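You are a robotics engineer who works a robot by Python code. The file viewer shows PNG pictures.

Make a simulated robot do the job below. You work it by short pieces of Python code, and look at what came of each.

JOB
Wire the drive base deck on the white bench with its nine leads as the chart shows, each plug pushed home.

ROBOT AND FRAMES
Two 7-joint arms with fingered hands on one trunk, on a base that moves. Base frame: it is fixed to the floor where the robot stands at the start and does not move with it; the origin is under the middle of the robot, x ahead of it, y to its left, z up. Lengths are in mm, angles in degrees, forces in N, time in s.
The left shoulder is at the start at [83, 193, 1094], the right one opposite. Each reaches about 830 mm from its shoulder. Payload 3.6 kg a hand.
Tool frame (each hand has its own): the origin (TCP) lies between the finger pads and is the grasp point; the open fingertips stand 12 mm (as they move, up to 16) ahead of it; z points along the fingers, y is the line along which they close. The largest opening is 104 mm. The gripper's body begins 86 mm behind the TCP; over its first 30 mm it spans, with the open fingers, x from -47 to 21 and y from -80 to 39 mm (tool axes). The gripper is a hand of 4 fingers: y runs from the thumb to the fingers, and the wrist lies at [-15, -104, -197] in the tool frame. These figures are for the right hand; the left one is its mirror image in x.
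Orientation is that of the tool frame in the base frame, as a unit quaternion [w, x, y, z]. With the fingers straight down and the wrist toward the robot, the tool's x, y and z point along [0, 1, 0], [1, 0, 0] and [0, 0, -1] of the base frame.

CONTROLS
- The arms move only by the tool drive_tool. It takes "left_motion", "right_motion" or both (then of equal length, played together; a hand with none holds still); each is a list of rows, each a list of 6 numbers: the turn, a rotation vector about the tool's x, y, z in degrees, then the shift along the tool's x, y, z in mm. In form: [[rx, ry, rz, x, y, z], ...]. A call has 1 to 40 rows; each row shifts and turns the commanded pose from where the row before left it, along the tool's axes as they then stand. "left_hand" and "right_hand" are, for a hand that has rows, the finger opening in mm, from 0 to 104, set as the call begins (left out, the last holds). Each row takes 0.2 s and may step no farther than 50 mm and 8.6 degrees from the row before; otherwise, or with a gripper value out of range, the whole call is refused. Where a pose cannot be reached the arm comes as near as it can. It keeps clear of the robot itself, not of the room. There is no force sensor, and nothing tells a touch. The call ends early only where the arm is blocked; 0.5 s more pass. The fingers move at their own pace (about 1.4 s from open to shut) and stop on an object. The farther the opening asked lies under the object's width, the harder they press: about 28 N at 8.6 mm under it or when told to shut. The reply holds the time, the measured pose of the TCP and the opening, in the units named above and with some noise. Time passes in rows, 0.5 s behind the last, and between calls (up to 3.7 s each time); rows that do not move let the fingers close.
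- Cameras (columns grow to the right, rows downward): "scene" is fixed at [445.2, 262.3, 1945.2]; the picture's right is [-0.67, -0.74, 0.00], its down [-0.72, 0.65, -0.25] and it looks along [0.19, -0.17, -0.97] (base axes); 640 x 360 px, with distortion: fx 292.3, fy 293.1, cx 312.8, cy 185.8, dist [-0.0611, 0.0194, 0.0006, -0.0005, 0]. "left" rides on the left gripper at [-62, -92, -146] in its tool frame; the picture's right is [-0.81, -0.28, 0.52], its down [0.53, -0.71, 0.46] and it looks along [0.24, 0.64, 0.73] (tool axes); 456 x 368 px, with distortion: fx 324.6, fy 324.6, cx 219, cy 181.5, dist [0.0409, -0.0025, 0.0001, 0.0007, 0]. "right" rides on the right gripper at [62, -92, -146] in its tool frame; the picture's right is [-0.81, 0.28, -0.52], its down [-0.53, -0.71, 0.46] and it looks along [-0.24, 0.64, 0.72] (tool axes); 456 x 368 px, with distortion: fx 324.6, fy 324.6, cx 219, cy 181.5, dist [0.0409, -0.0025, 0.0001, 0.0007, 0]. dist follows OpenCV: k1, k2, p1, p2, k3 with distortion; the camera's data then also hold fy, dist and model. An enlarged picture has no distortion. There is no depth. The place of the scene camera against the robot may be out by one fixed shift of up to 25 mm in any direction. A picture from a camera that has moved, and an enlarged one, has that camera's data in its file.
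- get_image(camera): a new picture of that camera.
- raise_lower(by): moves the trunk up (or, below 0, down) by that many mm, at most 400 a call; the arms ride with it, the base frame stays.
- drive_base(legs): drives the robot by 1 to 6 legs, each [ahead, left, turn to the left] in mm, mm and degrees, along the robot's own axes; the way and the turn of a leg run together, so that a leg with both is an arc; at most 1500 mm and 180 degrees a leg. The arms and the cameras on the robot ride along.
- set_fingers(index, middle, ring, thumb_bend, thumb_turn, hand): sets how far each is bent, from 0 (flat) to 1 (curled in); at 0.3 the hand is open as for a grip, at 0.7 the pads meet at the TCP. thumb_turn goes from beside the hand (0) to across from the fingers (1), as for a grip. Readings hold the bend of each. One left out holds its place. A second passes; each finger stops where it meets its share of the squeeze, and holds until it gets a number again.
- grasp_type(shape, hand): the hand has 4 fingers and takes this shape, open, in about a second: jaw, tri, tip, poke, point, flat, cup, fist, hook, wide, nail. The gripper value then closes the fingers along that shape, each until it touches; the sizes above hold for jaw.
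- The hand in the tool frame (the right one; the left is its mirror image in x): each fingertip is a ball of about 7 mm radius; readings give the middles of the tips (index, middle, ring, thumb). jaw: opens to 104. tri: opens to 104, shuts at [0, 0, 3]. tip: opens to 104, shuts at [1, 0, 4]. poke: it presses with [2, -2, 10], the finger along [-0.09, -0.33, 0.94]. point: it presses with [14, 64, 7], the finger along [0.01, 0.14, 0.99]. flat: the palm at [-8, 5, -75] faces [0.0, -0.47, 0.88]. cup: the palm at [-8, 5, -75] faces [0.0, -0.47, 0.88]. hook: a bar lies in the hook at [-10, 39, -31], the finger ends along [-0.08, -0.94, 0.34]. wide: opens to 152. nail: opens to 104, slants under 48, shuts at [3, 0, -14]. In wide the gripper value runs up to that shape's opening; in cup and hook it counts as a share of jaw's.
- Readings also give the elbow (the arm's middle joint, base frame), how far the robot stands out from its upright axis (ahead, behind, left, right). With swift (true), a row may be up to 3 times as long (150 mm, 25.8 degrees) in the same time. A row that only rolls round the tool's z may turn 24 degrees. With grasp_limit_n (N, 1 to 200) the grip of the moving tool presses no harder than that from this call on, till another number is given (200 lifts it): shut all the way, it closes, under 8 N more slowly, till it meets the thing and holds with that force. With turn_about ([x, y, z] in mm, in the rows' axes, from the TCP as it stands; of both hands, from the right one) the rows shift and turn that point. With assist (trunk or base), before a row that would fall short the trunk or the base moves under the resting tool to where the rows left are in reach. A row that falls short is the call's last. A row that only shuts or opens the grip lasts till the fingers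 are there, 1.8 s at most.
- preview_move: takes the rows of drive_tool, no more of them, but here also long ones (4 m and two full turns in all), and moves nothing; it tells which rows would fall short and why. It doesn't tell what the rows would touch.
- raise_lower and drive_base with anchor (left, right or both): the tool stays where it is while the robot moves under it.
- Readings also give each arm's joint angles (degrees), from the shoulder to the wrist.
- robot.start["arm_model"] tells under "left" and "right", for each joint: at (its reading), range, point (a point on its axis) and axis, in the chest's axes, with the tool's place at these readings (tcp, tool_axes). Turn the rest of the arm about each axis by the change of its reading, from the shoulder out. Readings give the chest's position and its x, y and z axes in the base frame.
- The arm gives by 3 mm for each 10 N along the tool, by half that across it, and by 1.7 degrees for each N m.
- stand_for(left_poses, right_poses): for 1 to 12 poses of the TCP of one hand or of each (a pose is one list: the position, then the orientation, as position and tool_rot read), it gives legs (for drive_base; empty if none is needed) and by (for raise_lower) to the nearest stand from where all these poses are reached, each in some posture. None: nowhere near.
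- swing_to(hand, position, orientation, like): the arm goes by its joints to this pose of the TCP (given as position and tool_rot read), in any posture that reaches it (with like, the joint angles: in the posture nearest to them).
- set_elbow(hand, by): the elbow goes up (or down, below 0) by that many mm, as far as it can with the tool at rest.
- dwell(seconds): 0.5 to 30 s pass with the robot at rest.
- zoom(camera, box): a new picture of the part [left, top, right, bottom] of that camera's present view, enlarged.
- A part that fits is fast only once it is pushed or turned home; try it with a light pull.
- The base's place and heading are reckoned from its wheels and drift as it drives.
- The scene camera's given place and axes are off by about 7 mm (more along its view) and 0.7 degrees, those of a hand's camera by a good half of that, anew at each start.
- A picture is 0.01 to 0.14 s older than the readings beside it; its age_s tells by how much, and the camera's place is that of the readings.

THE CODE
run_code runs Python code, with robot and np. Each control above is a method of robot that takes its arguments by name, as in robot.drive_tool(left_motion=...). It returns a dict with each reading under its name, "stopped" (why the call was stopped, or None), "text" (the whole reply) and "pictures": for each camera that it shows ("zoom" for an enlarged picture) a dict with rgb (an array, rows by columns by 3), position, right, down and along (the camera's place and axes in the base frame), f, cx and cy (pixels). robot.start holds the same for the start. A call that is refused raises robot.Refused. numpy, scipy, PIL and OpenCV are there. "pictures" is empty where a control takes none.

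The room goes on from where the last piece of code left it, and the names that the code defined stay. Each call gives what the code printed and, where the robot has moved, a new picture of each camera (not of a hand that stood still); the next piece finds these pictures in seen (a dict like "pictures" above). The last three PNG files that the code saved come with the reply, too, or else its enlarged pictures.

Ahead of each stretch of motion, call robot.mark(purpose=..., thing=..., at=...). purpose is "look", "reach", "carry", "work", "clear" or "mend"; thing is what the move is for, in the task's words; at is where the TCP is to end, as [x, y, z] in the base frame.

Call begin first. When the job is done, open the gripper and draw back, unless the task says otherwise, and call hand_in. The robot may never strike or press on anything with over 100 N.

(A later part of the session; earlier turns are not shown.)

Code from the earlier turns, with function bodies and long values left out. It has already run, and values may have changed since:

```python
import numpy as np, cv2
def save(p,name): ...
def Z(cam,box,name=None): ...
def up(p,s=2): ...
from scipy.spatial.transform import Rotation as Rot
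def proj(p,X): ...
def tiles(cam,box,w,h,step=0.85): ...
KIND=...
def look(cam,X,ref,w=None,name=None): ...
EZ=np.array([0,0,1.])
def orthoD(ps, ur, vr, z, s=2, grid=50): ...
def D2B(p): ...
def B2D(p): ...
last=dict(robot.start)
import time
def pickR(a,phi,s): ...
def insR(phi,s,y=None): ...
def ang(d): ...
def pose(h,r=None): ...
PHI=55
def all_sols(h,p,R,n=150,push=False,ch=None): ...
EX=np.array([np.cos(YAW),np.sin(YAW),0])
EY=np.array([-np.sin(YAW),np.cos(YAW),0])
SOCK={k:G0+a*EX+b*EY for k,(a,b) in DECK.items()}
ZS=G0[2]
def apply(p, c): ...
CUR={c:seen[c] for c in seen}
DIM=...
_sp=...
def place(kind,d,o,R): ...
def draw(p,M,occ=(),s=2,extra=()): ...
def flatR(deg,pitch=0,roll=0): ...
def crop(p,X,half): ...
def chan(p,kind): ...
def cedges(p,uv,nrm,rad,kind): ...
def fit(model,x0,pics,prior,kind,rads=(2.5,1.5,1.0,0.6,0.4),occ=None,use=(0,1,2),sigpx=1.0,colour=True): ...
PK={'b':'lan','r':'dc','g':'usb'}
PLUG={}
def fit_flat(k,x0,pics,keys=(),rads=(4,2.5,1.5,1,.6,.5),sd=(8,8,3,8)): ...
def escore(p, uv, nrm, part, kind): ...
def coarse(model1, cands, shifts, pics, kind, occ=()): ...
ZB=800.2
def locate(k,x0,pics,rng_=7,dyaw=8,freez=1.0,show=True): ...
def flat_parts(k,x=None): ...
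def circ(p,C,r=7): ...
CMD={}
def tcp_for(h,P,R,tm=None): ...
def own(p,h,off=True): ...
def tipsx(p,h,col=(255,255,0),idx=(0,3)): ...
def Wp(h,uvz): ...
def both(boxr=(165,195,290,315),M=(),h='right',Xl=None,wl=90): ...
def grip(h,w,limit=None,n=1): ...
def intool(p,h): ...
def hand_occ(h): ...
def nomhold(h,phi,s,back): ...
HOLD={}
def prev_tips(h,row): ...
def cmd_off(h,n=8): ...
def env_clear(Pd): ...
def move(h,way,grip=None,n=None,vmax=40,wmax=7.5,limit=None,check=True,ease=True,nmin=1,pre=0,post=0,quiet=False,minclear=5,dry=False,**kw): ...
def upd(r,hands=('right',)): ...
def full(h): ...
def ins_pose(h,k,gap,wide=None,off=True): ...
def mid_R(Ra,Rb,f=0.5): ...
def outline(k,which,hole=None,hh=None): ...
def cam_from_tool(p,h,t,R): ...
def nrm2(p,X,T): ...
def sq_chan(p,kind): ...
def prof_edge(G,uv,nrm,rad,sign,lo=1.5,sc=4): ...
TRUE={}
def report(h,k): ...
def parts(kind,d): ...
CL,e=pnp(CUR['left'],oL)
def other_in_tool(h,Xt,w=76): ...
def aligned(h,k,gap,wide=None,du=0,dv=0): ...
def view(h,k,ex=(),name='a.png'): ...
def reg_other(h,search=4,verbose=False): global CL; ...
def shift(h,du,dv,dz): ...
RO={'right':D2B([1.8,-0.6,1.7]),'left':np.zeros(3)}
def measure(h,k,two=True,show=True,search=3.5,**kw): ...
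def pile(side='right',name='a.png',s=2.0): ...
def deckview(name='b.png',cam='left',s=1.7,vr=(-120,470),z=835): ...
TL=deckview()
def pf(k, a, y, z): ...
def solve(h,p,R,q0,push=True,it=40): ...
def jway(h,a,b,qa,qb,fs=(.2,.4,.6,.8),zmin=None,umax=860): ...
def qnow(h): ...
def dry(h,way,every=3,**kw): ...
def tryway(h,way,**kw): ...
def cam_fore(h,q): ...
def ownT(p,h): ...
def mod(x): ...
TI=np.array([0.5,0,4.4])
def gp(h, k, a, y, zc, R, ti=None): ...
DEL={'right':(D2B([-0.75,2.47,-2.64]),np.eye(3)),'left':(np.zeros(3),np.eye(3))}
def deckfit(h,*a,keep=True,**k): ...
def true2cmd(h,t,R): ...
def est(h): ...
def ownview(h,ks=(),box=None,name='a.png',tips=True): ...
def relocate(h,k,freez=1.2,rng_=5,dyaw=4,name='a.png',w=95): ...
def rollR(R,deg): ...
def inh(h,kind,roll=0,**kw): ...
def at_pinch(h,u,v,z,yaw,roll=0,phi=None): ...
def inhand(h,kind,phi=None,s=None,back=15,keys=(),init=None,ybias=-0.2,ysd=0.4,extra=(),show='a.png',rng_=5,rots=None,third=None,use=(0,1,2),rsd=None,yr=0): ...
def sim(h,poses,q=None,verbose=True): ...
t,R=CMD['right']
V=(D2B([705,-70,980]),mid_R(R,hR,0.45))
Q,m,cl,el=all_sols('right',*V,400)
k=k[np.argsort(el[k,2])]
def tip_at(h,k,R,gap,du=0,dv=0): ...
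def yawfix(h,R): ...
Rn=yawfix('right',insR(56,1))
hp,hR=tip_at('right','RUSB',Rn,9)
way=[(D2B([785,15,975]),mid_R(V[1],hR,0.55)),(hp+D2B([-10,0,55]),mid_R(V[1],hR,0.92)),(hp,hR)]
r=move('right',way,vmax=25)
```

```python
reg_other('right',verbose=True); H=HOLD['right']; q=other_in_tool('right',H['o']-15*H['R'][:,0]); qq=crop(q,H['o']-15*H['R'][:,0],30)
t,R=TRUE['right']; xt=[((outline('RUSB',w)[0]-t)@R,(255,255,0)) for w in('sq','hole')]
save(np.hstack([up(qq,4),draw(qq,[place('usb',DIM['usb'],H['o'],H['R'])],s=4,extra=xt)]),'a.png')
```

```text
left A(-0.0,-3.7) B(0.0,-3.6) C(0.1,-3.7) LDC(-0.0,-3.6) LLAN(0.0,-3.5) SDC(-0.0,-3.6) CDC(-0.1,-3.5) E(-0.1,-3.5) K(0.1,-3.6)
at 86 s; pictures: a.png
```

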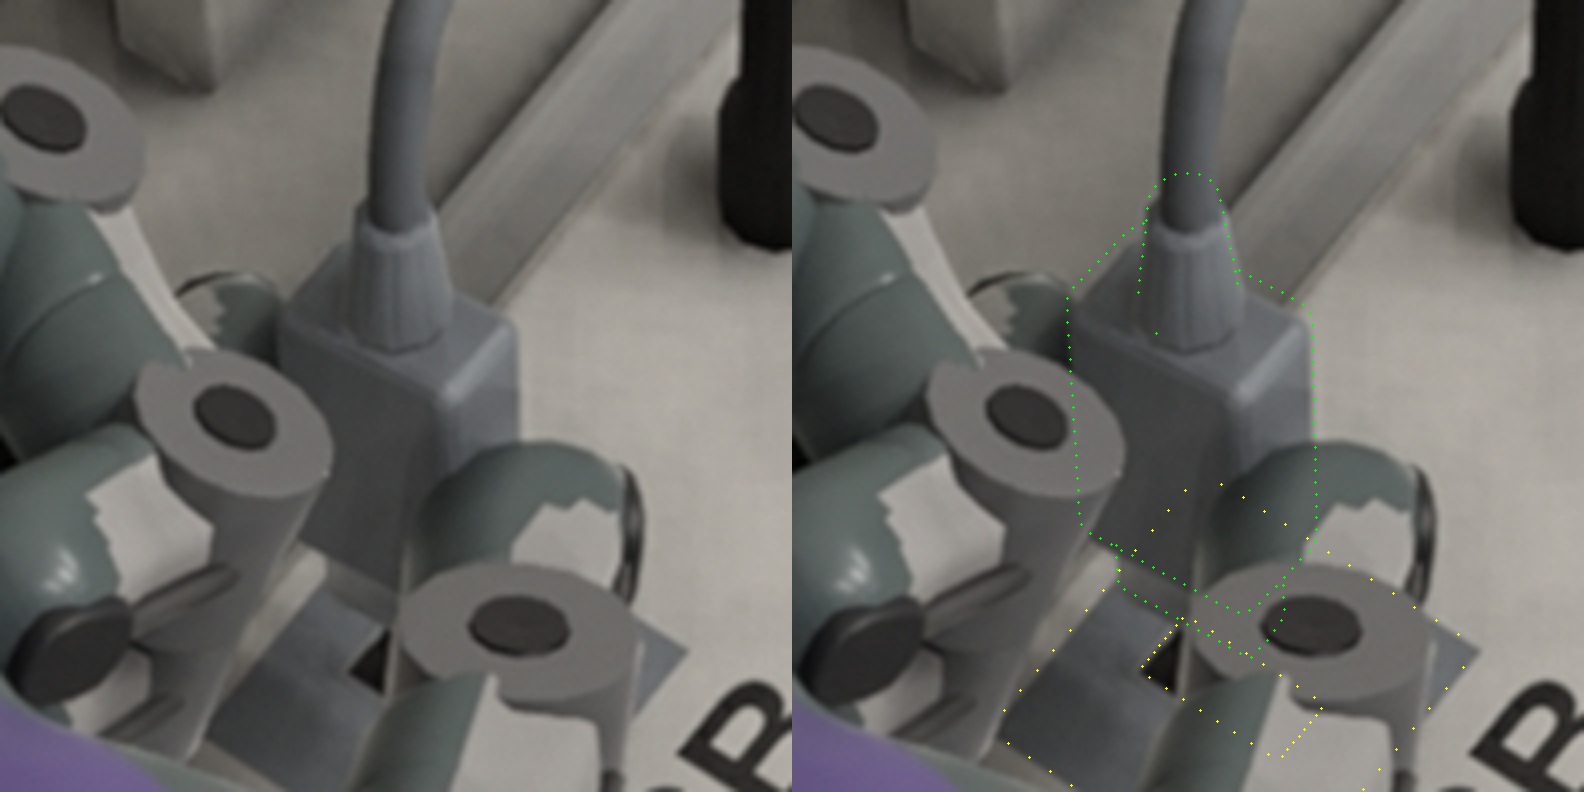

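```python
def other_occ(h,q):
    # the thumb and the curled fingers as seen from outside (tool axes)
    m=1 if h=='right' else -1; tp=np.array(last[h+'_fingertips']); sp=np.concatenate([_sp*[i,j,k] for i in(1,-1) for j in(1,-1) for k in(1,-1)])[::3]
    cap=lambda a,b,r: np.r_[np.array(a)+r*sp,np.array(b)+r*sp]
    return [cap(tp[3]+[m,0,2],tp[3]+[0,-6,-60],8.5),cap(tp[0],tp[0]+[0,22,-25],7.5),cap([-10*m,15,-25],[-10*m,-10,-42],9),cap([-26*m,15,-31],[-26*m,-10,-50],9),cap([-10*m,15,-25],[-10*m,25,-70],9),cap([-26*m,15,-31],[-26*m,25,-75],9)]
_oit=other_in_tool
def other_in_tool(h,Xt,w=76):
    q=_oit(h,Xt,w); q['occ']=other_occ(h,q); return q
q=other_in_tool('right',H['o']-15*H['R'][:,0])
HOLD['right']['R']=H['R']@Rot.from_euler('y',-3,degrees=True).as_matrix()
for i in range(2):
    x=inhand('right','usb',init=True,extra=[q],ysd=0.8,show=None); report('right','RUSB')
view('right','RUSB',[q])
```

```text
inhand x [-0.82 -0.96  3.6   4.87 11.33 -6.34] inl 0.74 tip [20.03 -3.56 15.23] centre-mid [-1.11  3.32] back 13.6
  TIP rel RUSB [1.91 0.8  9.58] front z 18.35 tilt u,v -7.4 10.4 yaw -0.5
inhand x [-0.82 -0.96  3.6   4.97 11.33 -6.36] inl 0.73 tip [20.02 -3.56 15.23] centre-mid [-1.11  3.33] back 13.6
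  TIP rel RUSB [1.91 0.8  9.58] front z 18.35 tilt u,v -7.4 10.4 yaw -0.6
at 86 s; pictures: a.png
```

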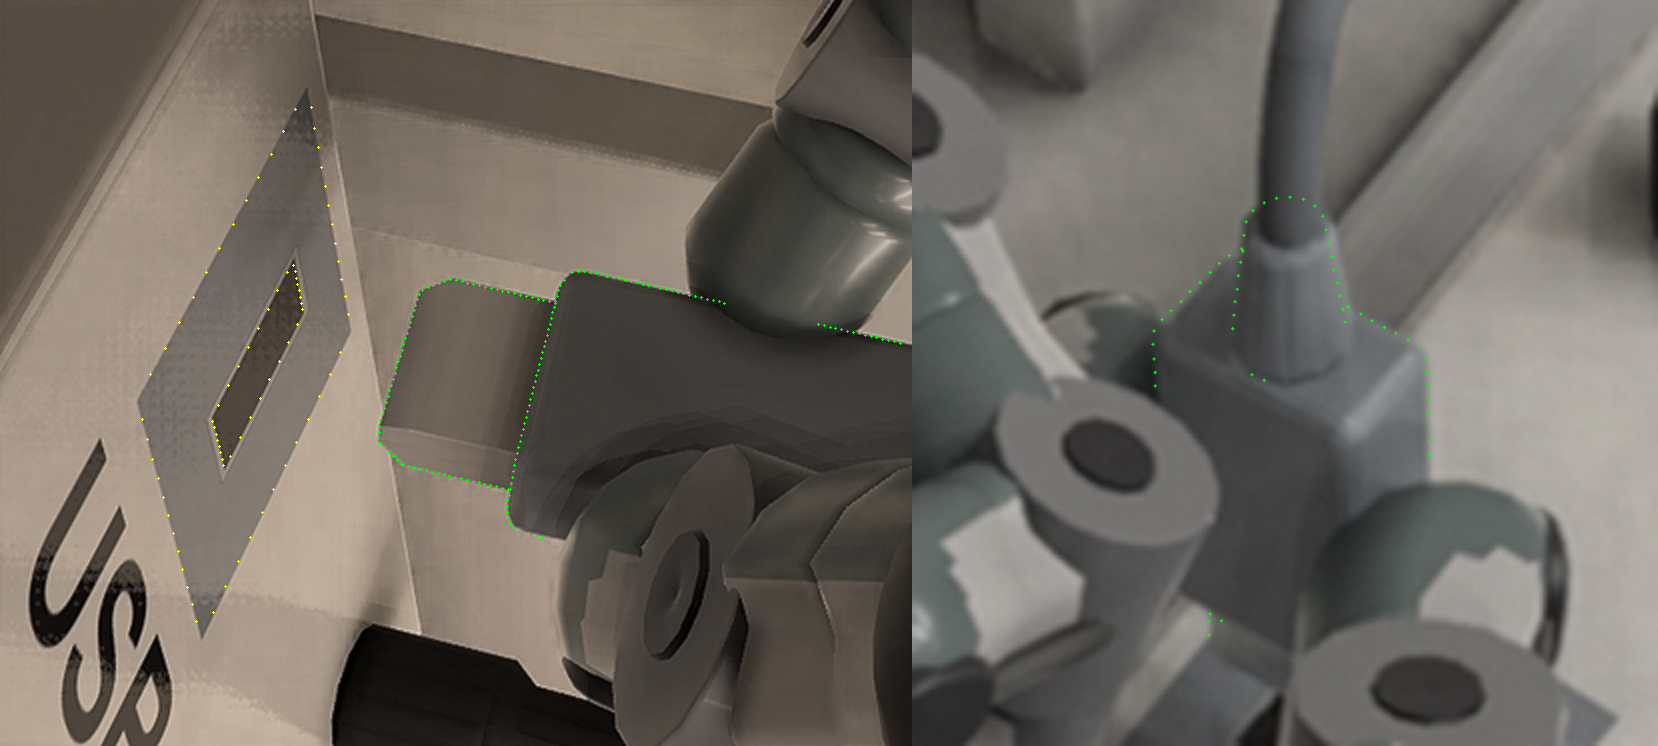

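```python
def tilt(R,du,dv):
    # turn so that a downward axis gains du degrees toward +u and dv toward +v
    return Rot.from_rotvec(np.radians(-du*EY+dv*EX)).as_matrix()@R
Rn=yawfix('right',tilt(TRUE['right'][1],4,-3.5)); print(np.degrees(B2D(Rn@HOLD['right']['R'][:,0])))
tp=tip_at('right','RUSB',Rn,1.6,0.1,-0.15)
r=move('right',[tp],nmin=3,post=1)
e=measure('right','RUSB',ysd=0.8)
```

```text
[ -3.59   6.85 -56.77]
right rows 3 max err 0.0 min clear 15 (sphere 10) min margin 28 end [ 39.  16. -42.  81. -42. -86.  22.] elbow [523.  64. 999.]
t=87.3 stopped=None | right uvz=[869.17 102.25 863.  ] w=13.0 tips=[[1.1, 12.9, 4.2], [0.6, -13.4, 1.8]] q=[40, 16, -43, 81, -41, -86, 22] elbow=[ 527.   65. 1002.]
  read-cmd [1.88 1.01 0.36] ang 0.63
deck: true-cmd [3.7  1.38 2.54] true-read [1.82 0.37 2.18] rot [-0.01  0.29 -0.14] [] sd [0.07 0.15 0.04] DUSB:27/27,22/26 RUSB:38/40,20/27
  TIP rel RUSB [1.15 0.18 0.95] front z 9.87 tilt u,v -3.4 6.7 yaw -0.4
inhand x [-0.74 -0.88  3.49  4.62 11.98 -6.45] inl 0.73 tip [20.21 -3.76 14.73] centre-mid [-1.02  3.21] back 13.7
  TIP rel RUSB [0.9  0.69 1.04] front z 9.95 tilt u,v -3.5 7.4 yaw -0.0
at 88 s; pictures: scene, right, a.png
```

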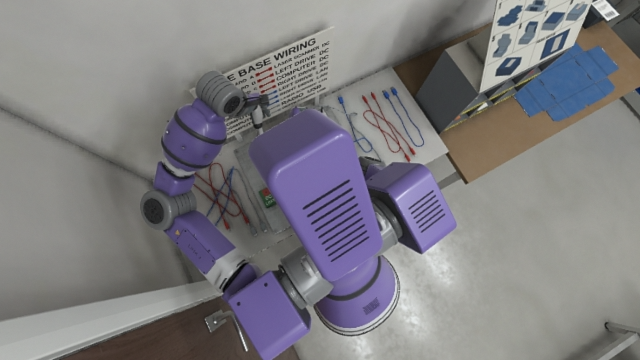

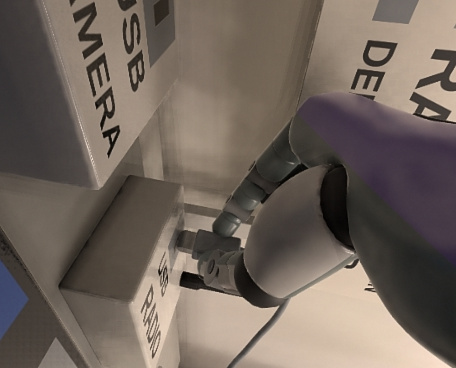

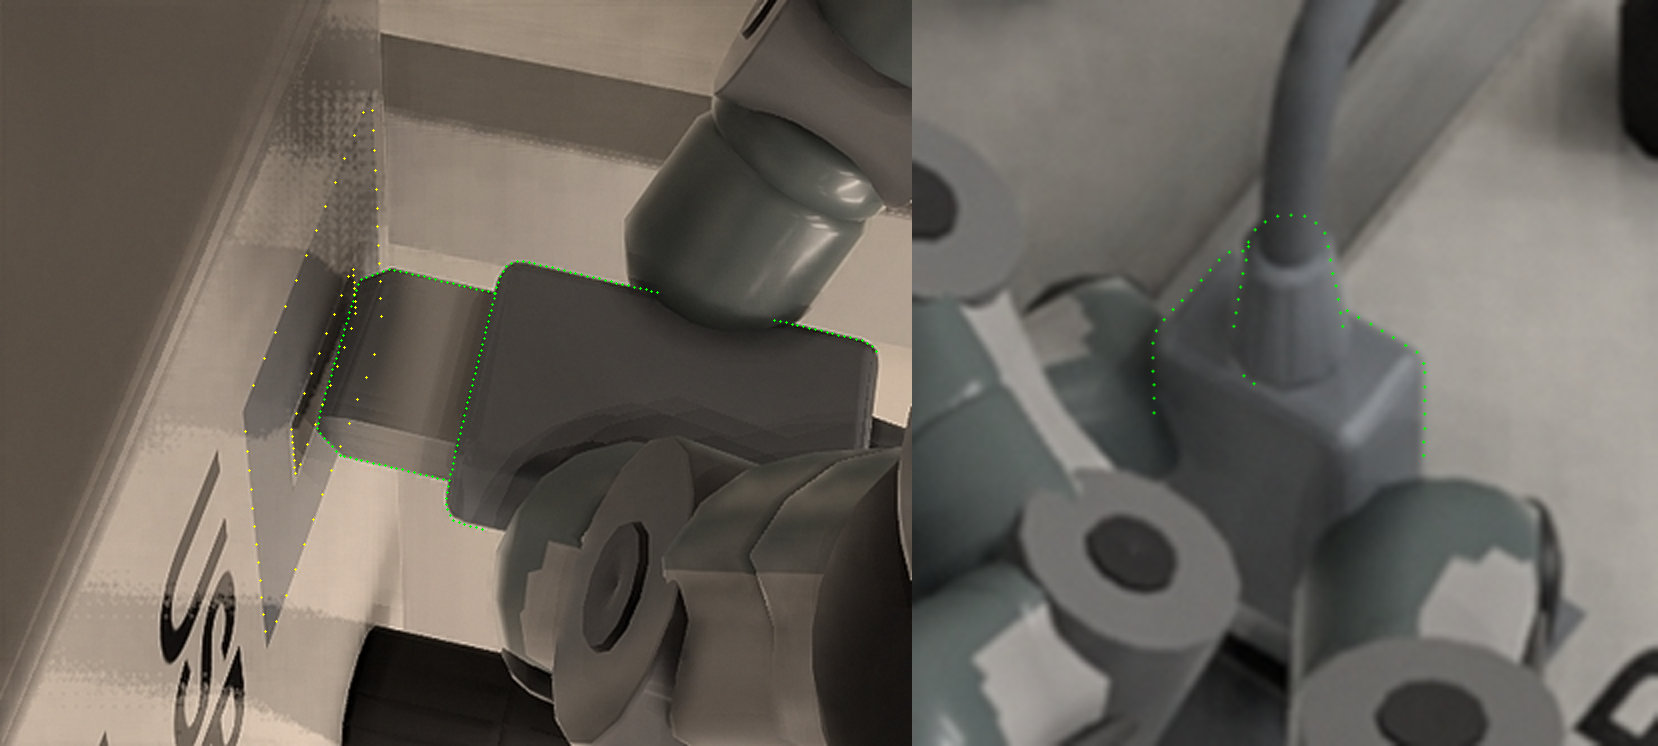

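```python
way=[shift('right',-0.85,-0.75,-0.1),shift('right',-1.05,-0.4,-4.3),shift('right',-2.1,2.3,-5.8)]
robot.mark(purpose='work',thing='grey lead, first plug into RADIO USB',at=way[-1][0].tolist())
r=move('right',way,vmax=1.5,check=False)
e=measure('right','RUSB',ysd=0.8,use=(0,2))
```

```text
t=89.7 stopped=None | right uvz=[867.17 104.01 859.4 ] w=10.3 tips=[[1.6, 12.5, 4.8], [0.2, -10.7, 1.8]] q=[40, 16, -44, 80, -42, -86, 23] elbow=[ 524.   63. 1001.]
  read-cmd [1.98 0.47 2.56] ang 0.62
deck: true-cmd [3.05 0.75 4.83] true-read [1.06 0.28 2.27] rot [-0.13  0.24 -0.27] [] sd [0.11 0.2  0.05] DUSB:29/29,32/32 RUSB:39/40,4/6
  TIP rel RUSB [-1.77  2.33 -2.48] front z 6.43 tilt u,v -3.3 7.3 yaw -0.1
inhand x [-0.88 -1.09  3.64  6.07  6.19 -2.69] inl 0.33 tip [19.1  -1.31 17.33] centre-mid [-1.15  3.5 ] back 13.8
  TIP rel RUSB [ 0.94 -0.25 -2.69] front z 6.30 tilt u,v 0.8 1.8 yaw -1.3
at 90 s; pictures: scene, right, a.png
```

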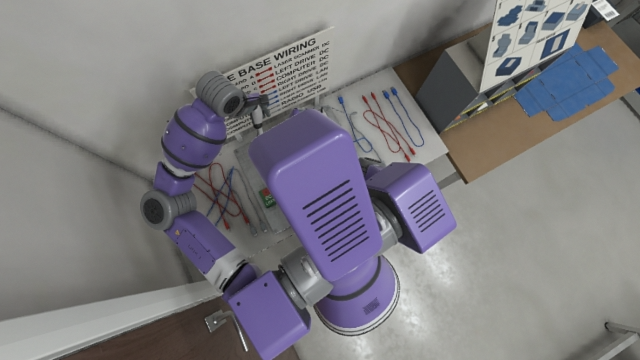

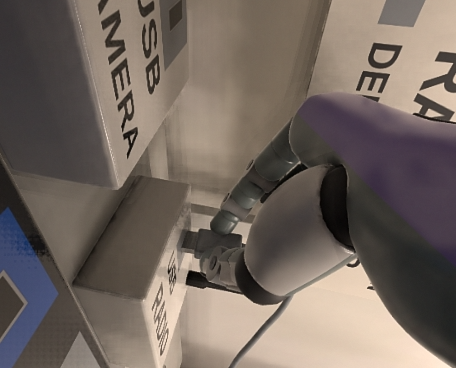

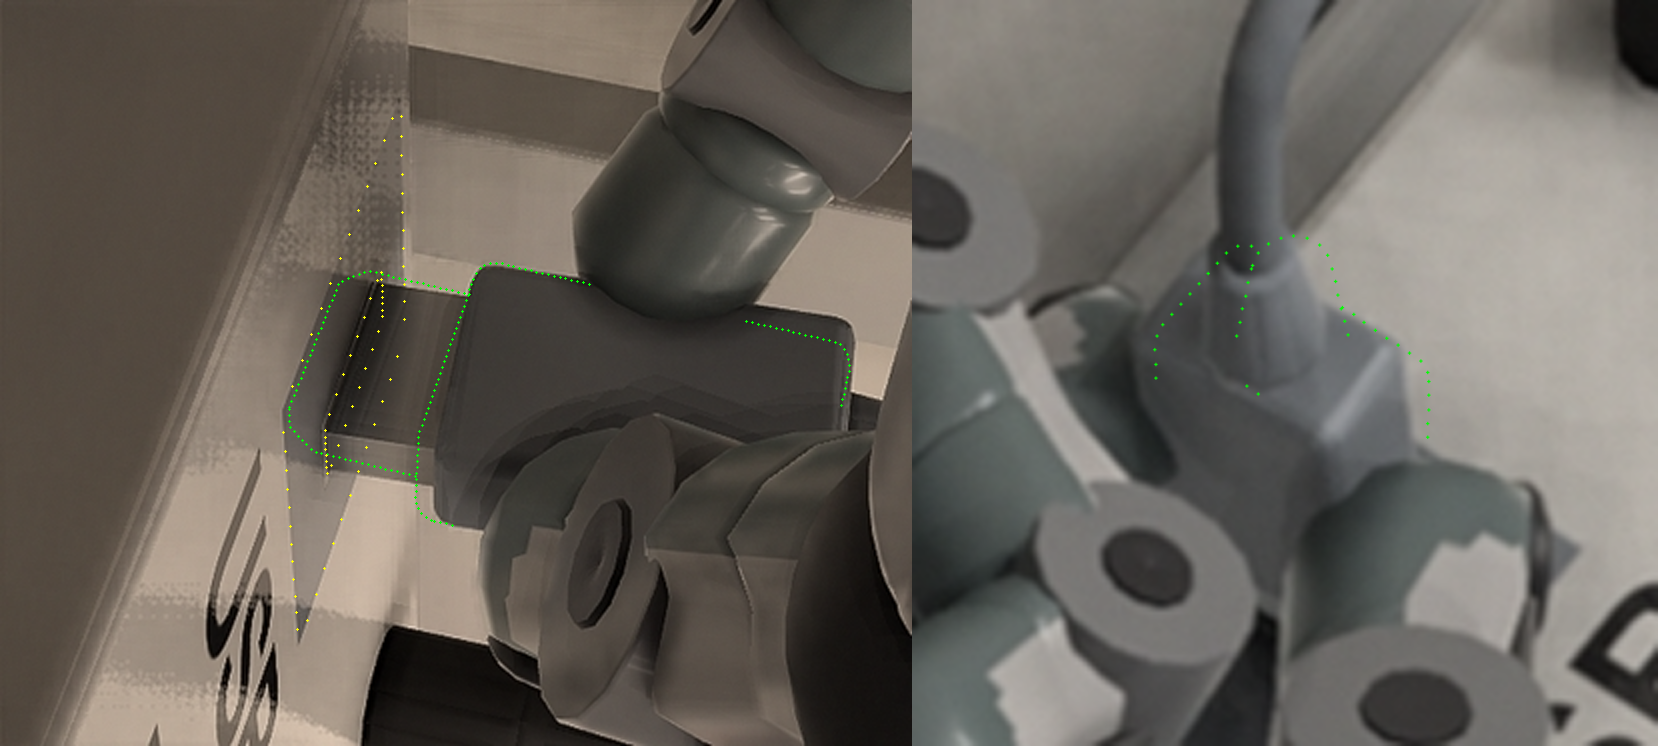

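```python
def sockfit(h,k,depths=(1,13),tr=12,yr=12,two=True,name='a.png',c0=(0,0,0),dirs=None):
    kind=KIND[k]; t,R=TRUE[h]; l=DIM[kind]['l']; C=SOCK[k]
    slab=np.array([C+a*EX+b*EY+c*EZ for a in(-60,60) for b in(-60,60) for c in(0.3,-40)])
    ref=cam_from_tool(full(h),h,t,R); u,v=proj(ref,C+EZ*12); p=cam_from_tool(Z(h,[u-47,v-38,u+47,v+38]),h,t,R); p['occ']=[V@R.T+t for V in hand_occ(h)]+[slab]; pics=[p]
    if two:
        o='left' if h=='right' else 'right'; reg_other(h); q=apply(look(o,C+EZ*20,CUR[o]),CL); q['occ']=[V@R.T+t for V in other_occ(h,q)]+[slab]; pics.append(q)
    w0=EX if kind!='dc' or dirs is None else dirs
    def pz(x):
        Rr=tilt(Rot.from_euler('z',x[5],degrees=True).as_matrix()@np.array([-EZ,w0,np.cross(-EZ,w0)]).T,x[3],x[4])
        return C+D2B([x[0],x[1],0])+Rr[:,0]*(x[2]-l),Rr
    mod=lambda x:[place(kind,DIM[kind],*pz(x))]
    sh=np.array([D2B([a,b,-d]) for a in(-.5,0,.5) for b in(-.5,0,.5) for d in np.arange(depths[0]-np.mean(depths),depths[1]-np.mean(depths)+.1,.4)])
    g=np.arange(-tr,tr+.1,3); cands=[(c0[0]+a,c0[1]+b,c0[2]+c) for a in g for b in g for c in (np.arange(-yr,yr+.1,6) if kind!='dc' else (0,))]
    sc,c,d=coarse(lambda c:mod(np.r_[0,0,np.mean(depths),c])[0],cands,sh,pics,kind); d=B2D(d); x0=np.r_[d[0],d[1],np.mean(depths)-d[2],c]
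    x,inf=fit(mod,x0,pics,lambda x:np.r_[x[:2]/0.6,(x[2:]-x0[2:])/np.array([2,4,4,6 if kind!='dc' else .01])],kind,rads=(1,.6,.4,.25))
    o,Rr=pz(x); tp=np.array(last[h+'_fingertips'])[[0,3]]@R.T+t
    print('in %s: off %.1f %.1f depth %.2f (of %.1f) tilt %.1f %.1f yaw %.1f inl %.2f'%(k,*x[:3],l,*x[3:],inf['inl']),'tips in plug axes',((tp-o)@Rr).ravel())
    if HOLD.get(h): HOLD[h].update(o=(o-t)@R,R=R.T@Rr)
    if name:
        ims=[draw(p,mod(x))]
        for q in pics[1:]: im=draw(crop(q,C+EZ*22,25),mod(x),s=4); ims.append(cv2.resize(im,(int(im.shape[1]*len(ims[0])/len(im)),len(ims[0]))))
        im=np.hstack(ims); save(cv2.resize(im,None,fx=.72,fy=.72,interpolation=cv2.INTER_AREA),name)
    return x
t0=time.time(); x=sockfit('right','RUSB',depths=(0,5),tr=9); print(time.time()-t0)
```

```text
in RUSB: off -0.3 0.0 depth 2.01 (of 9.0) tilt -4.2 1.4 yaw 1.5 inl 0.78 tips in plug axes [-13.46  12.08  -2.88 -12.98 -11.34  -3.32]
25.04222321510315
at 90 s; pictures: a.png
```

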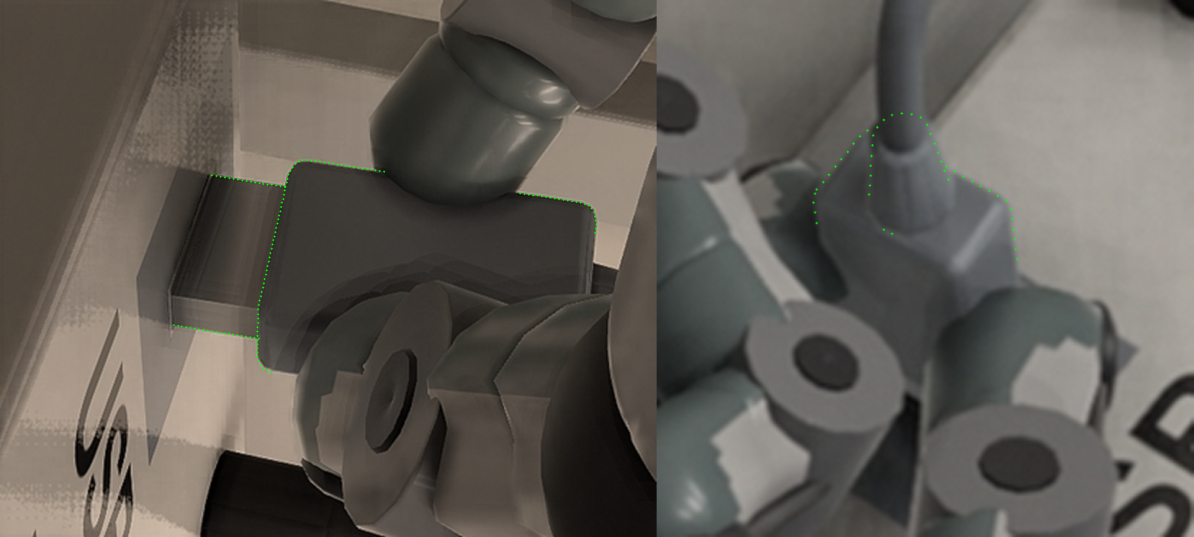

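```python
way=[shift('right',0.6,0.3,-0.3),shift('right',-1.0,0.6,-0.9),shift('right',-0.6,0.3,-1.6)]
r=move('right',way,vmax=0.9,check=False,ease=False)
def state(h,k,**kw):
    t,R=pose(h); deckfit(h,main=k,init=(t+RO[h],R),show=None,search=3,keep=False); return sockfit(h,k,**kw)
x=state('right','RUSB',depths=(1,9),tr=3,yr=0,c0=(-3,1,1))
```

```text
t=91.0 stopped=None | right uvz=[863.19 105.05 857.6 ] w=8.7 tips=[[1.2, 10.5, 4.5], [0.0, -5.8, 0.3]] q=[40, 15, -44, 80, -42, -86, 23] elbow=[525.  65. 998.]
  read-cmd [-1.4   1.22  2.36] ang 0.76
deck: true-cmd [0.88 1.88 2.8 ] true-read [2.28 0.67 0.44] rot [-0.22  0.27 -0.31] [] sd [0.13 0.21 0.05] DUSB:29/29,32/32 RUSB:38/41,8/8
  TIP rel RUSB [-3.35  1.52 -5.63] front z 3.34 tilt u,v -4.4 1.5 yaw 1.5
in RUSB: off -0.3 -0.3 depth 7.73 (of 9.0) tilt -0.0 3.9 yaw 3.0 inl 0.27 tips in plug axes [-14.69   8.95  -4.94 -16.76  -7.6   -7.52]
at 91 s; pictures: scene, right, a.png
```

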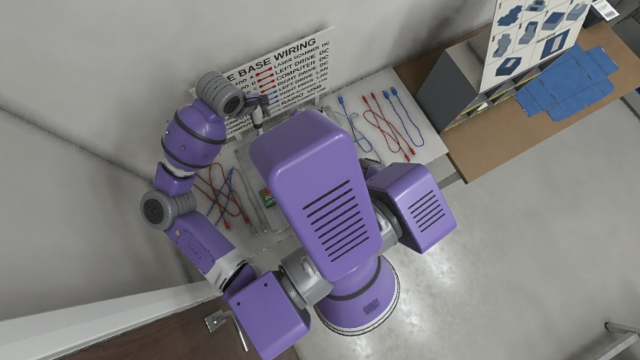

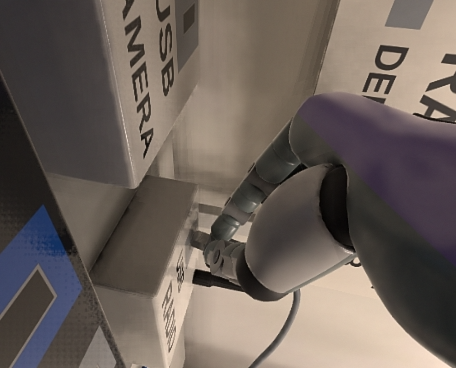

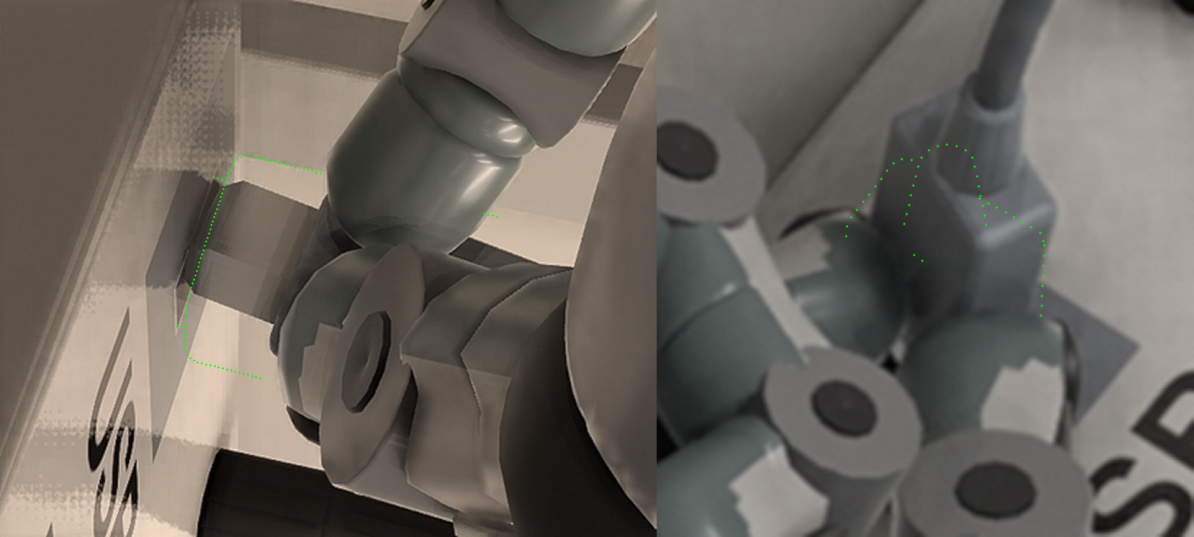

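```python
robot.mark(purpose='mend',thing='grey lead, first plug (rolled in the pinch)',at=shift('right',0,0,22)[0].tolist())
r=move('right',[shift('right',0,0,22)],vmax=10,check=False)
t,R=pose('right'); deckfit('right',main='RUSB',init=(t+RO['right'],R),show=None,search=3)
x=inh('right','usb',ysd=2.5,rng_=9,rots=[(a,b,c) for a in(30,42,54,66) for b in(-12,-4,4,12) for c in(-8,0,8,16)],rsd=10,show=None)
reg_other('right'); H=HOLD['right']; q=other_in_tool('right',H['o']-15*H['R'][:,0]); x=inhand('right','usb',init=True,extra=[q],ysd=3,rsd=10,show=None); view('right','RUSB',[q])
T=[apply(p,CL) for p in tiles('left',[270,120,400,260],76,61)]; save(orthoD(T,(660,800),(60,260),ZS,4.5,20),'b.png')
```

```text
t=92.3 stopped=None | right uvz=[865.3  104.87 881.1 ] w=7.9 tips=[[1.3, 9.2, 3.6], [-0.5, -10.1, 1.7]] q=[41, 17, -44, 85, -40, -90, 21] elbow=[ 532.   55. 1003.]
  read-cmd [0.71 1.03 3.86] ang 0.76
deck: true-cmd [2.06 1.25 3.93] true-read [1.35 0.22 0.07] rot [-0.22  0.32 -0.23] [] sd [0.06 0.13 0.04] DUSB:27/27,21/24 RUSB:41/48,29/32
  TIP rel RUSB [ 0.82 -0.42 15.41] front z 24.39 tilt u,v -0.1 3.8 yaw 3.1
inhand x [-8.25 -0.17 -2.56 74.13  9.35 17.71] inl 0.29 tip [15.83  6.58  5.57] centre-mid [ 2.05 -3.76] back 7.6
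  tips in plug axes [ -3.55   6.33  -4.91 -11.67  -0.28  11.51]
inhand x [-8.28 -0.52 -2.85 74.69  9.44 18.69] inl 0.25 tip [15.88  6.61  5.21] centre-mid [ 1.83 -4.07] back 7.6
at 93 s; pictures: scene, right, a.png, b.png
```

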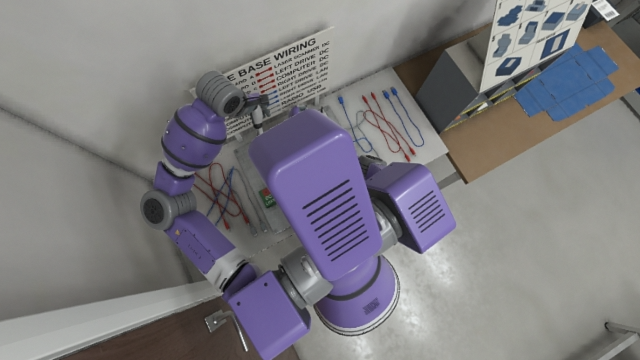

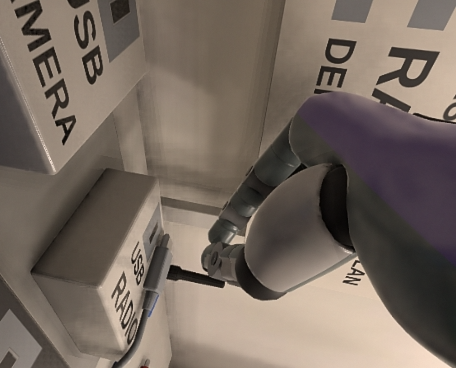

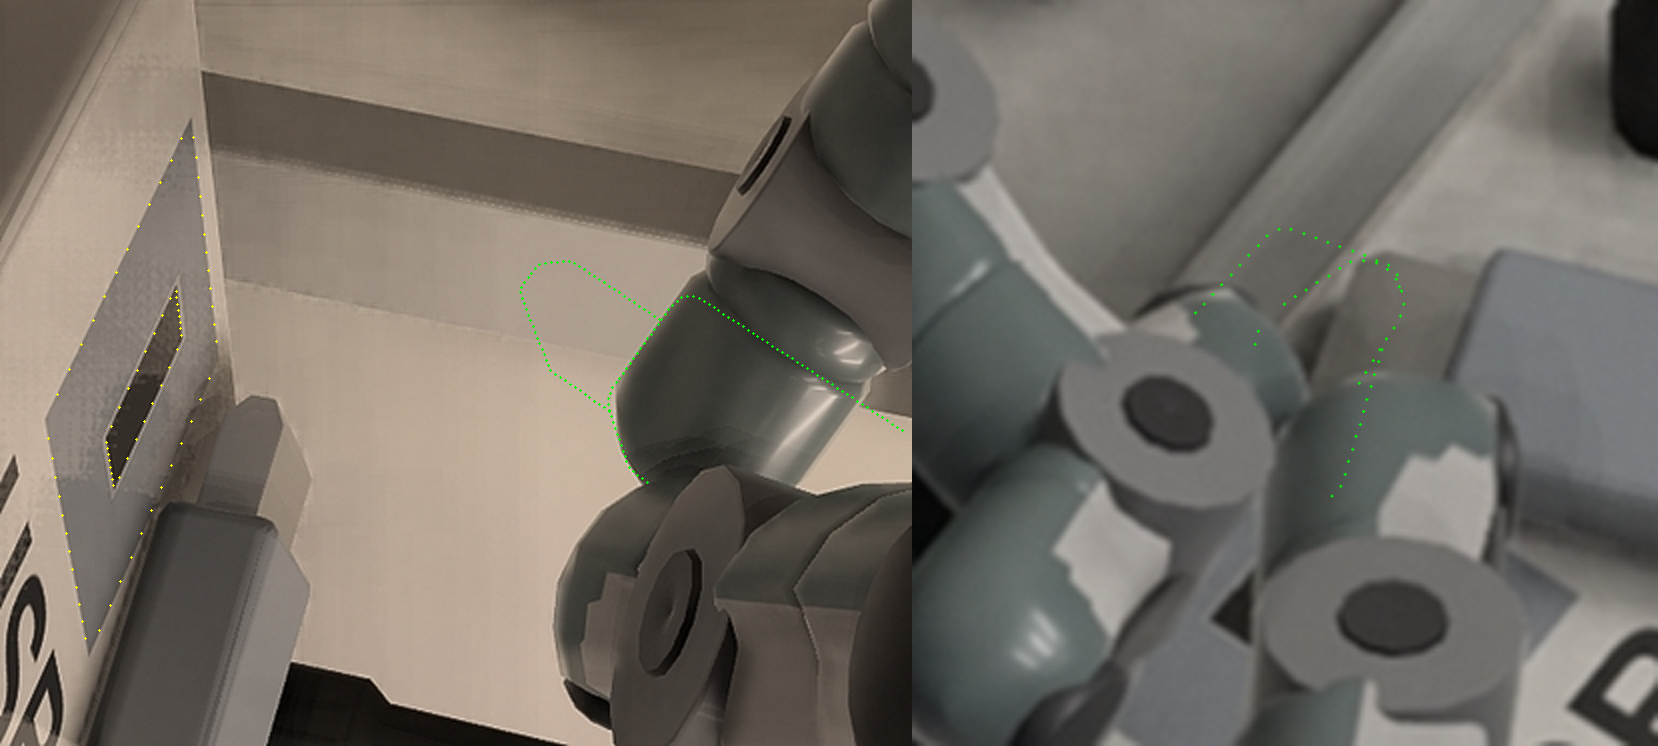

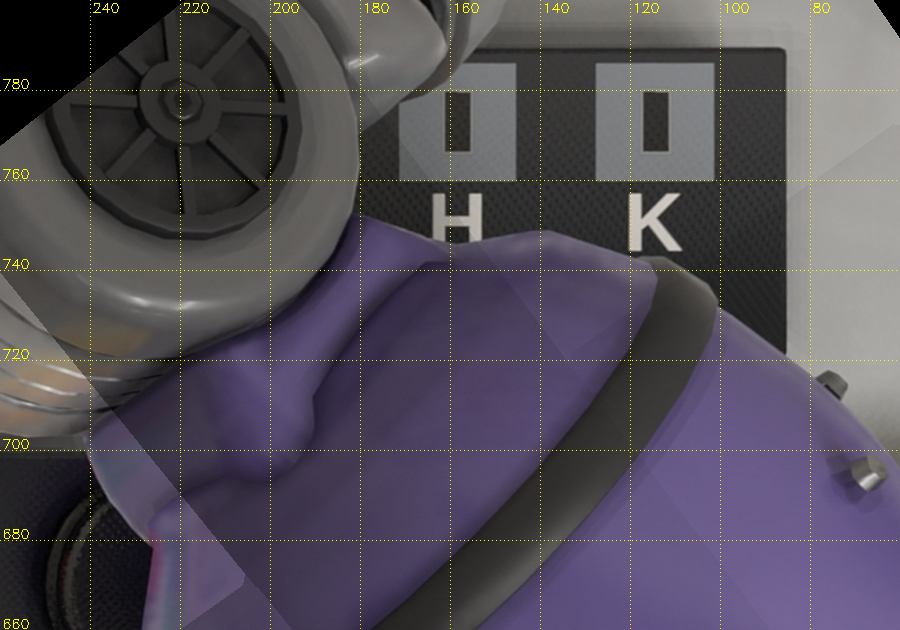

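```python
HOLD['right']=None; ZT=ZS-0.3
pq=apply(look('left',D2B([850,80,842]),CUR['left'],110),CL); save(orthoD([pq],(780,910),(20,160),ZS+4,5.5,20),'a.png')
save(orthoD(TL,(700,900),(20,310),ZS,3.5,20),'b.png')
```

```text
at 93 s; pictures: a.png, b.png
```

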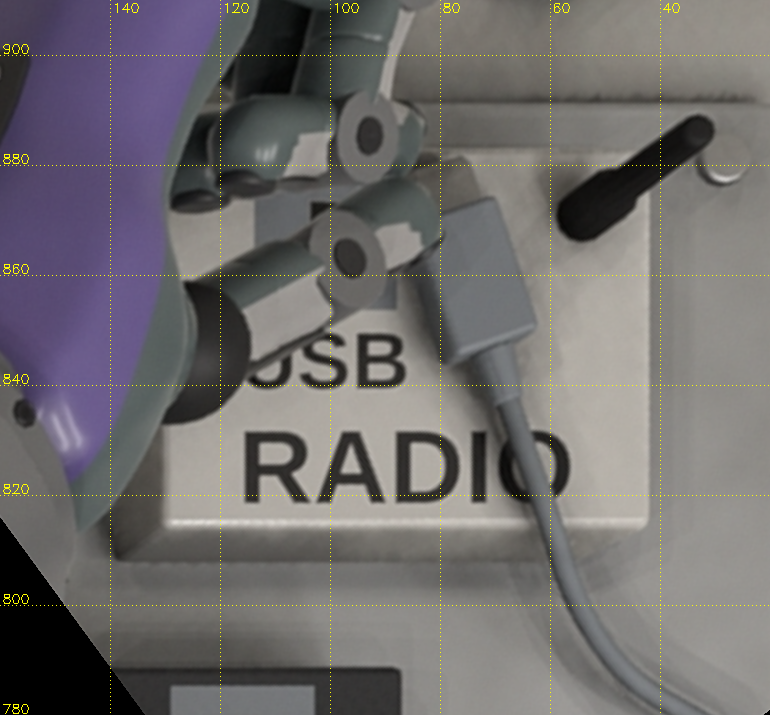

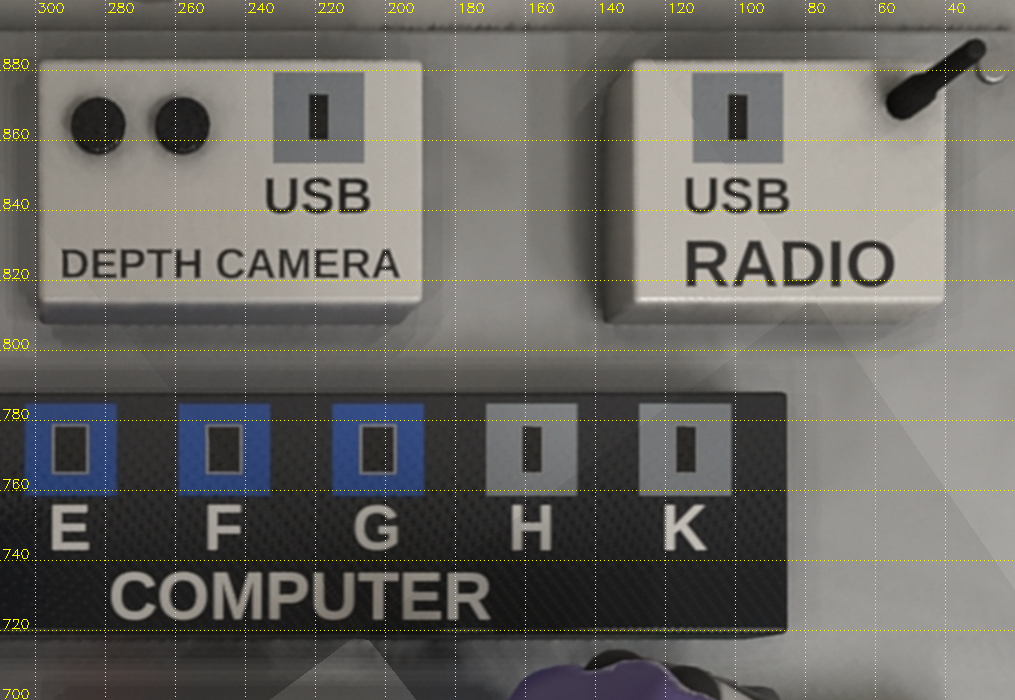

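```python
SUP={}
def zb(k): return SUP.get(k,ZB)
def gp(h,k,a,y,zc,R,ti=None):
    x=PLUG[k]; A=ang(x[3]); P=D2B([x[0],x[1],zb(k)+zc])+a*A+y*R[:,1]; return true2cmd(h,P-R@(TI if ti is None else ti),R)
def relocate(h,k,freez=1.2,rng_=5,dyaw=4,name='a.png',w=95,fixz=True):
    tt,Rt=est(h); ref=cam_from_tool(full(h),h,tt,Rt); x=PLUG[k]; u,v=proj(ref,D2B(x[:3])-ang(x[3])*12)
    p=cam_from_tool(Z(h,[u-w/2,v-w*.4,u+w/2,v+w*.4]),h,tt,Rt); p['occ']=[V@Rt.T+tt for V in hand_occ(h)]
    kind=PK[k[0]]; z=zb(k)+DIM[kind]['T']/2; g=np.arange(-rng_,rng_+.1,0.5); sh=np.array([D2B([a,b,0]) for a in g for b in g]); cen=D2B([x[0],x[1],z])-13*ang(x[3])
    s,c,d=coarse(lambda y:place(kind,DIM[kind],cen+13*ang(y),flatR(y)),x[3]+np.arange(-dyaw,dyaw+.1,2.),sh,[p],kind)
    x1=np.r_[B2D(cen+13*ang(c)+d),c]; mod=lambda x:[place(kind,DIM[kind],D2B(x[:3]),flatR(x[3]))]
    x2,inf=fit(mod,x1,[p],lambda x:(x-x1)/np.array([3,3,freez,3]),kind,rads=(1.0,.6,.35,.25))
    if name: save(cv2.resize(draw(p,mod(x2),extra=[(circ(p,tt+Rt@np.array(last[h+'_fingertips'][i])),(255,255,0)) for i in(0,3)]),(684,552),interpolation=cv2.INTER_AREA),name)
    tips=(tt+np.array(last[h+'_fingertips'])[[0,3]]@Rt.T-D2B(x2[:3]))@flatR(x2[3])+[0,0,DIM[kind]['T']/2]
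    print(k,x2,'dz %.2f +- %.2f'%(x2[2]-z,inf['sd'][2]),'score %.2f'%s,inf['inl'],'tips(a,left,up)',tips.ravel())
    if fixz: DEL[h]=(DEL[h][0]-EZ*(x2[2]-z),DEL[h][1])
    x2[2]=z; PLUG[k]=x2; return x2
SUP['g1b']=ZT; PLUG['g1b']=np.array([869,79,ZT+4.65,17.]); DEL['right']=(D2B([2.5,0.3,1.5]),np.eye(3))
Rg=pickR(ang(12),PHI,1); hov=gp('right','g1b',-27,0,32,Rg); t,R=CMD['right']
robot.mark(purpose='mend',thing='grey lead, first plug (pick it from the radio)',at=hov[0].tolist())
r=move('right',[(D2B([845,100,905]),mid_R(R,Rg,0.3)),(D2B([832,84,905]),mid_R(R,Rg,0.85)),hov],grip=24,vmax=20,wmax=8)
t,R=pose('right'); deckfit('right',init=(t+RO['right'],R),show=None,search=4); relocate('right','g1b',rng_=5,dyaw=6,w=120)
```

```text
right rows 16 max err 0.0 min clear 29 (sphere 9) min margin 23 end [ 18.   4.  -3. 108. -33. -76.  99.] elbow [416.  96. 960.]
t=96.3 stopped=None | right uvz=[837.68  71.59 873.1 ] w=21.4 tips=[[-0.4, 18.7, 4.1], [-0.5, -20.0, 3.0]] q=[18, 13, -10, 108, -28, -82, 108] elbow=[424.  49. 966.]
  read-cmd [-0.13  1.39  0.51] ang 0.49
deck: true-cmd [ 0.29  1.35 -0.14] true-read [ 0.42 -0.04 -0.65] rot [0.12 0.07 0.27] [] sd [0.09 0.18 0.35] RUSB:46/48,27/32
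g1b [872.14  78.44 841.44  18.21] dz -1.98 +- 0.64 score 0.73 0.75 tips(a,left,up) [-34.45 -14.69  31.9  -31.05  23.86  33.11]
at 96 s; pictures: scene, right, a.png
```

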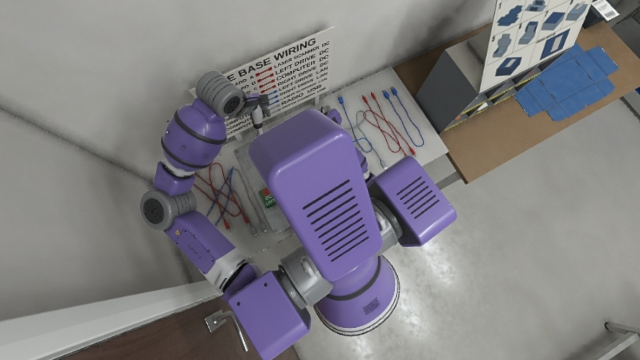

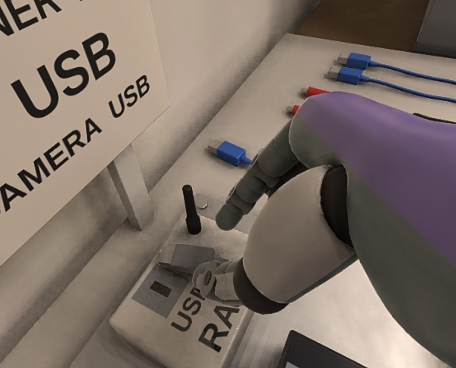

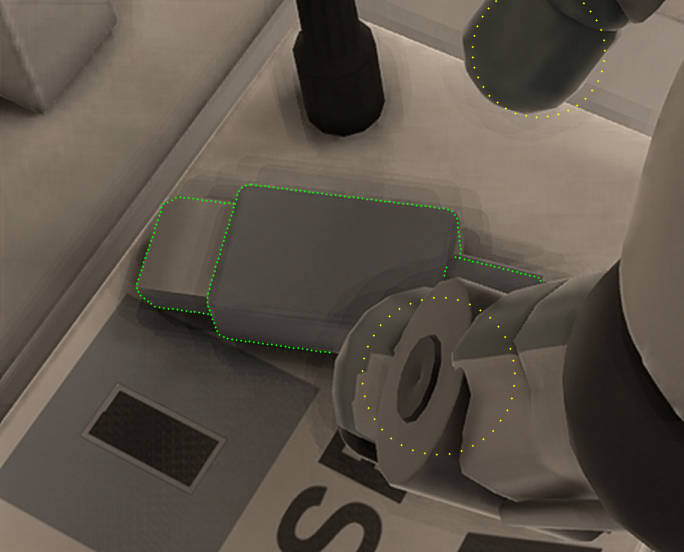

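```python
for kd in('usb','lan'):
    for q_ in('L','W','T','w','t','l'): DIM[kd][q_]*=0.994
DEL['right']=(DEL['right'][0]-EZ*1.5,DEL['right'][1]); relocate('right','g1b',freez=0.2,rng_=2,dyaw=2,name=None)
Rg=pickR(ang(14),PHI,1); w=gp('right','g1b',-18.5,-0.8,8.0,Rg); tt,Rt=w[0]+DEL['right'][0],Rg; print('index at',B2D(tt+Rt@[0,18.7,4]))
r=move('right',[gp('right','g1b',-22,-0.8,16,Rg),w],vmax=7,check=False)
r=grip('right',6,limit=5,n=2)
relocate('right','g1b',freez=1,rng_=3,dyaw=6,fixz=False)
```

```text
g1b [871.49  79.   843.33  18.01] dz -0.06 +- 0.19 score 0.79 0.66 tips(a,left,up) [-33.95 -15.53  30.46 -30.68  23.02  31.67]
index at [857.6   55.75 846.81]
t=97.7 stopped=None | right uvz=[851.04  72.63 850.8 ] w=21.4 tips=[[-0.4, 18.7, 4.1], [-0.5, -20.0, 3.0]] q=[20, 13, -11, 102, -28, -76, 109] elbow=[433.  51. 971.]
  read-cmd [0.48 0.64 1.12] ang 0.24
t=98.9 stopped=None | right uvz=[850.92  72.29 850.4 ] w=12.3 tips=[[1.5, 13.1, 3.9], [1.0, -15.3, 3.2]] q=[20, 13, -11, 102, -28, -76, 109] elbow=[433.  51. 971.]
g1b [869.94  81.53 844.62  18.89] dz 1.23 +- 0.38 score 0.71 0.69 tips(a,left,up) [-18.37 -14.91   7.75 -16.76  13.45   8.04]
at 99 s; pictures: scene, right, a.png
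```

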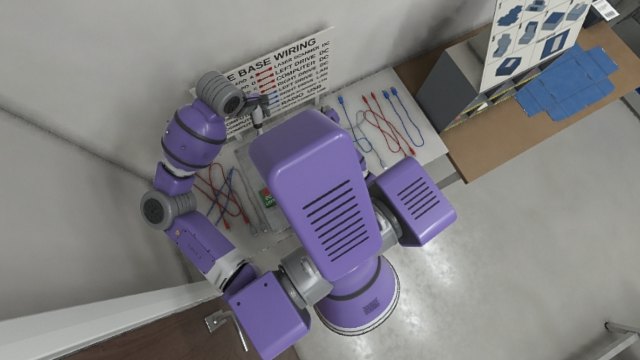

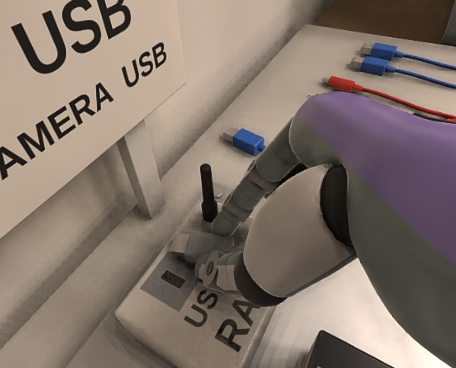

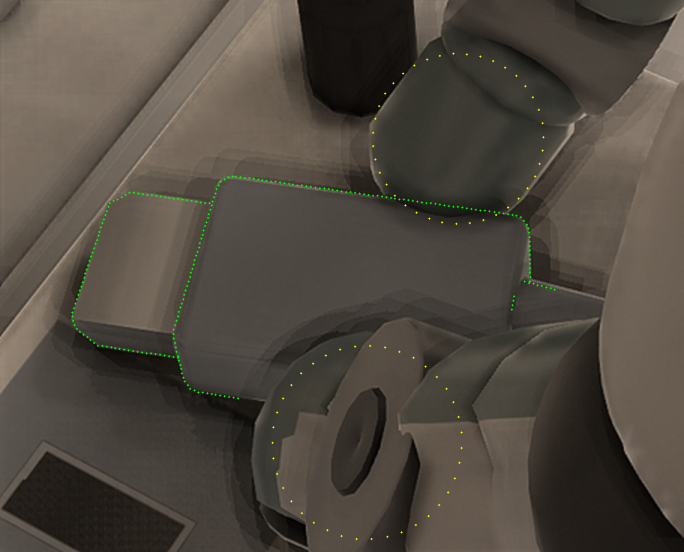

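```python
t,R=CMD['right']; R2=Rot.from_euler('z',2,degrees=True).as_matrix()@R
way=[(t+D2B([1,6,0.9]),R),(t+D2B([5,41,0.9]),R2),(t+D2B([6,47,0.2]),R2)]
robot.mark(purpose='mend',thing='grey lead, first plug (slide to the radio edge)',at=way[-1][0].tolist())
r=move('right',way,vmax=10,check=False)
PLUG['g1b'][:2]+=(6,47); PLUG['g1b'][3]+=3
t,R=pose('right'); deckfit('right',init=(t+RO['right'],R),show=None,search=3); relocate('right','g1b',freez=1,rng_=4,dyaw=8,fixz=False,w=120)
```

```text
t=100.5 stopped=None | right uvz=[856.59 118.75 851.5 ] w=11.9 tips=[[1.5, 13.1, 3.9], [0.6, -15.2, 2.5]] q=[23, 12, -18, 99, -30, -79, 113] elbow=[450.  60. 972.]
  read-cmd [ 0.03 -0.24  1.62] ang 0.33
deck: true-cmd [ 2.11 -4.14  1.25] true-read [ 2.08 -3.9  -0.37] rot [-0.08  0.01  0.11] [] sd [0.12 0.39 0.56] RUSB:16/38,6/8
g1b [878.97 123.53 843.12  21.11] dz -0.27 +- 0.68 score 0.37 0.33 tips(a,left,up) [-19.82 -14.17  10.38 -18.74  14.16  10.83]
at 101 s; pictures: scene, right, a.png
```

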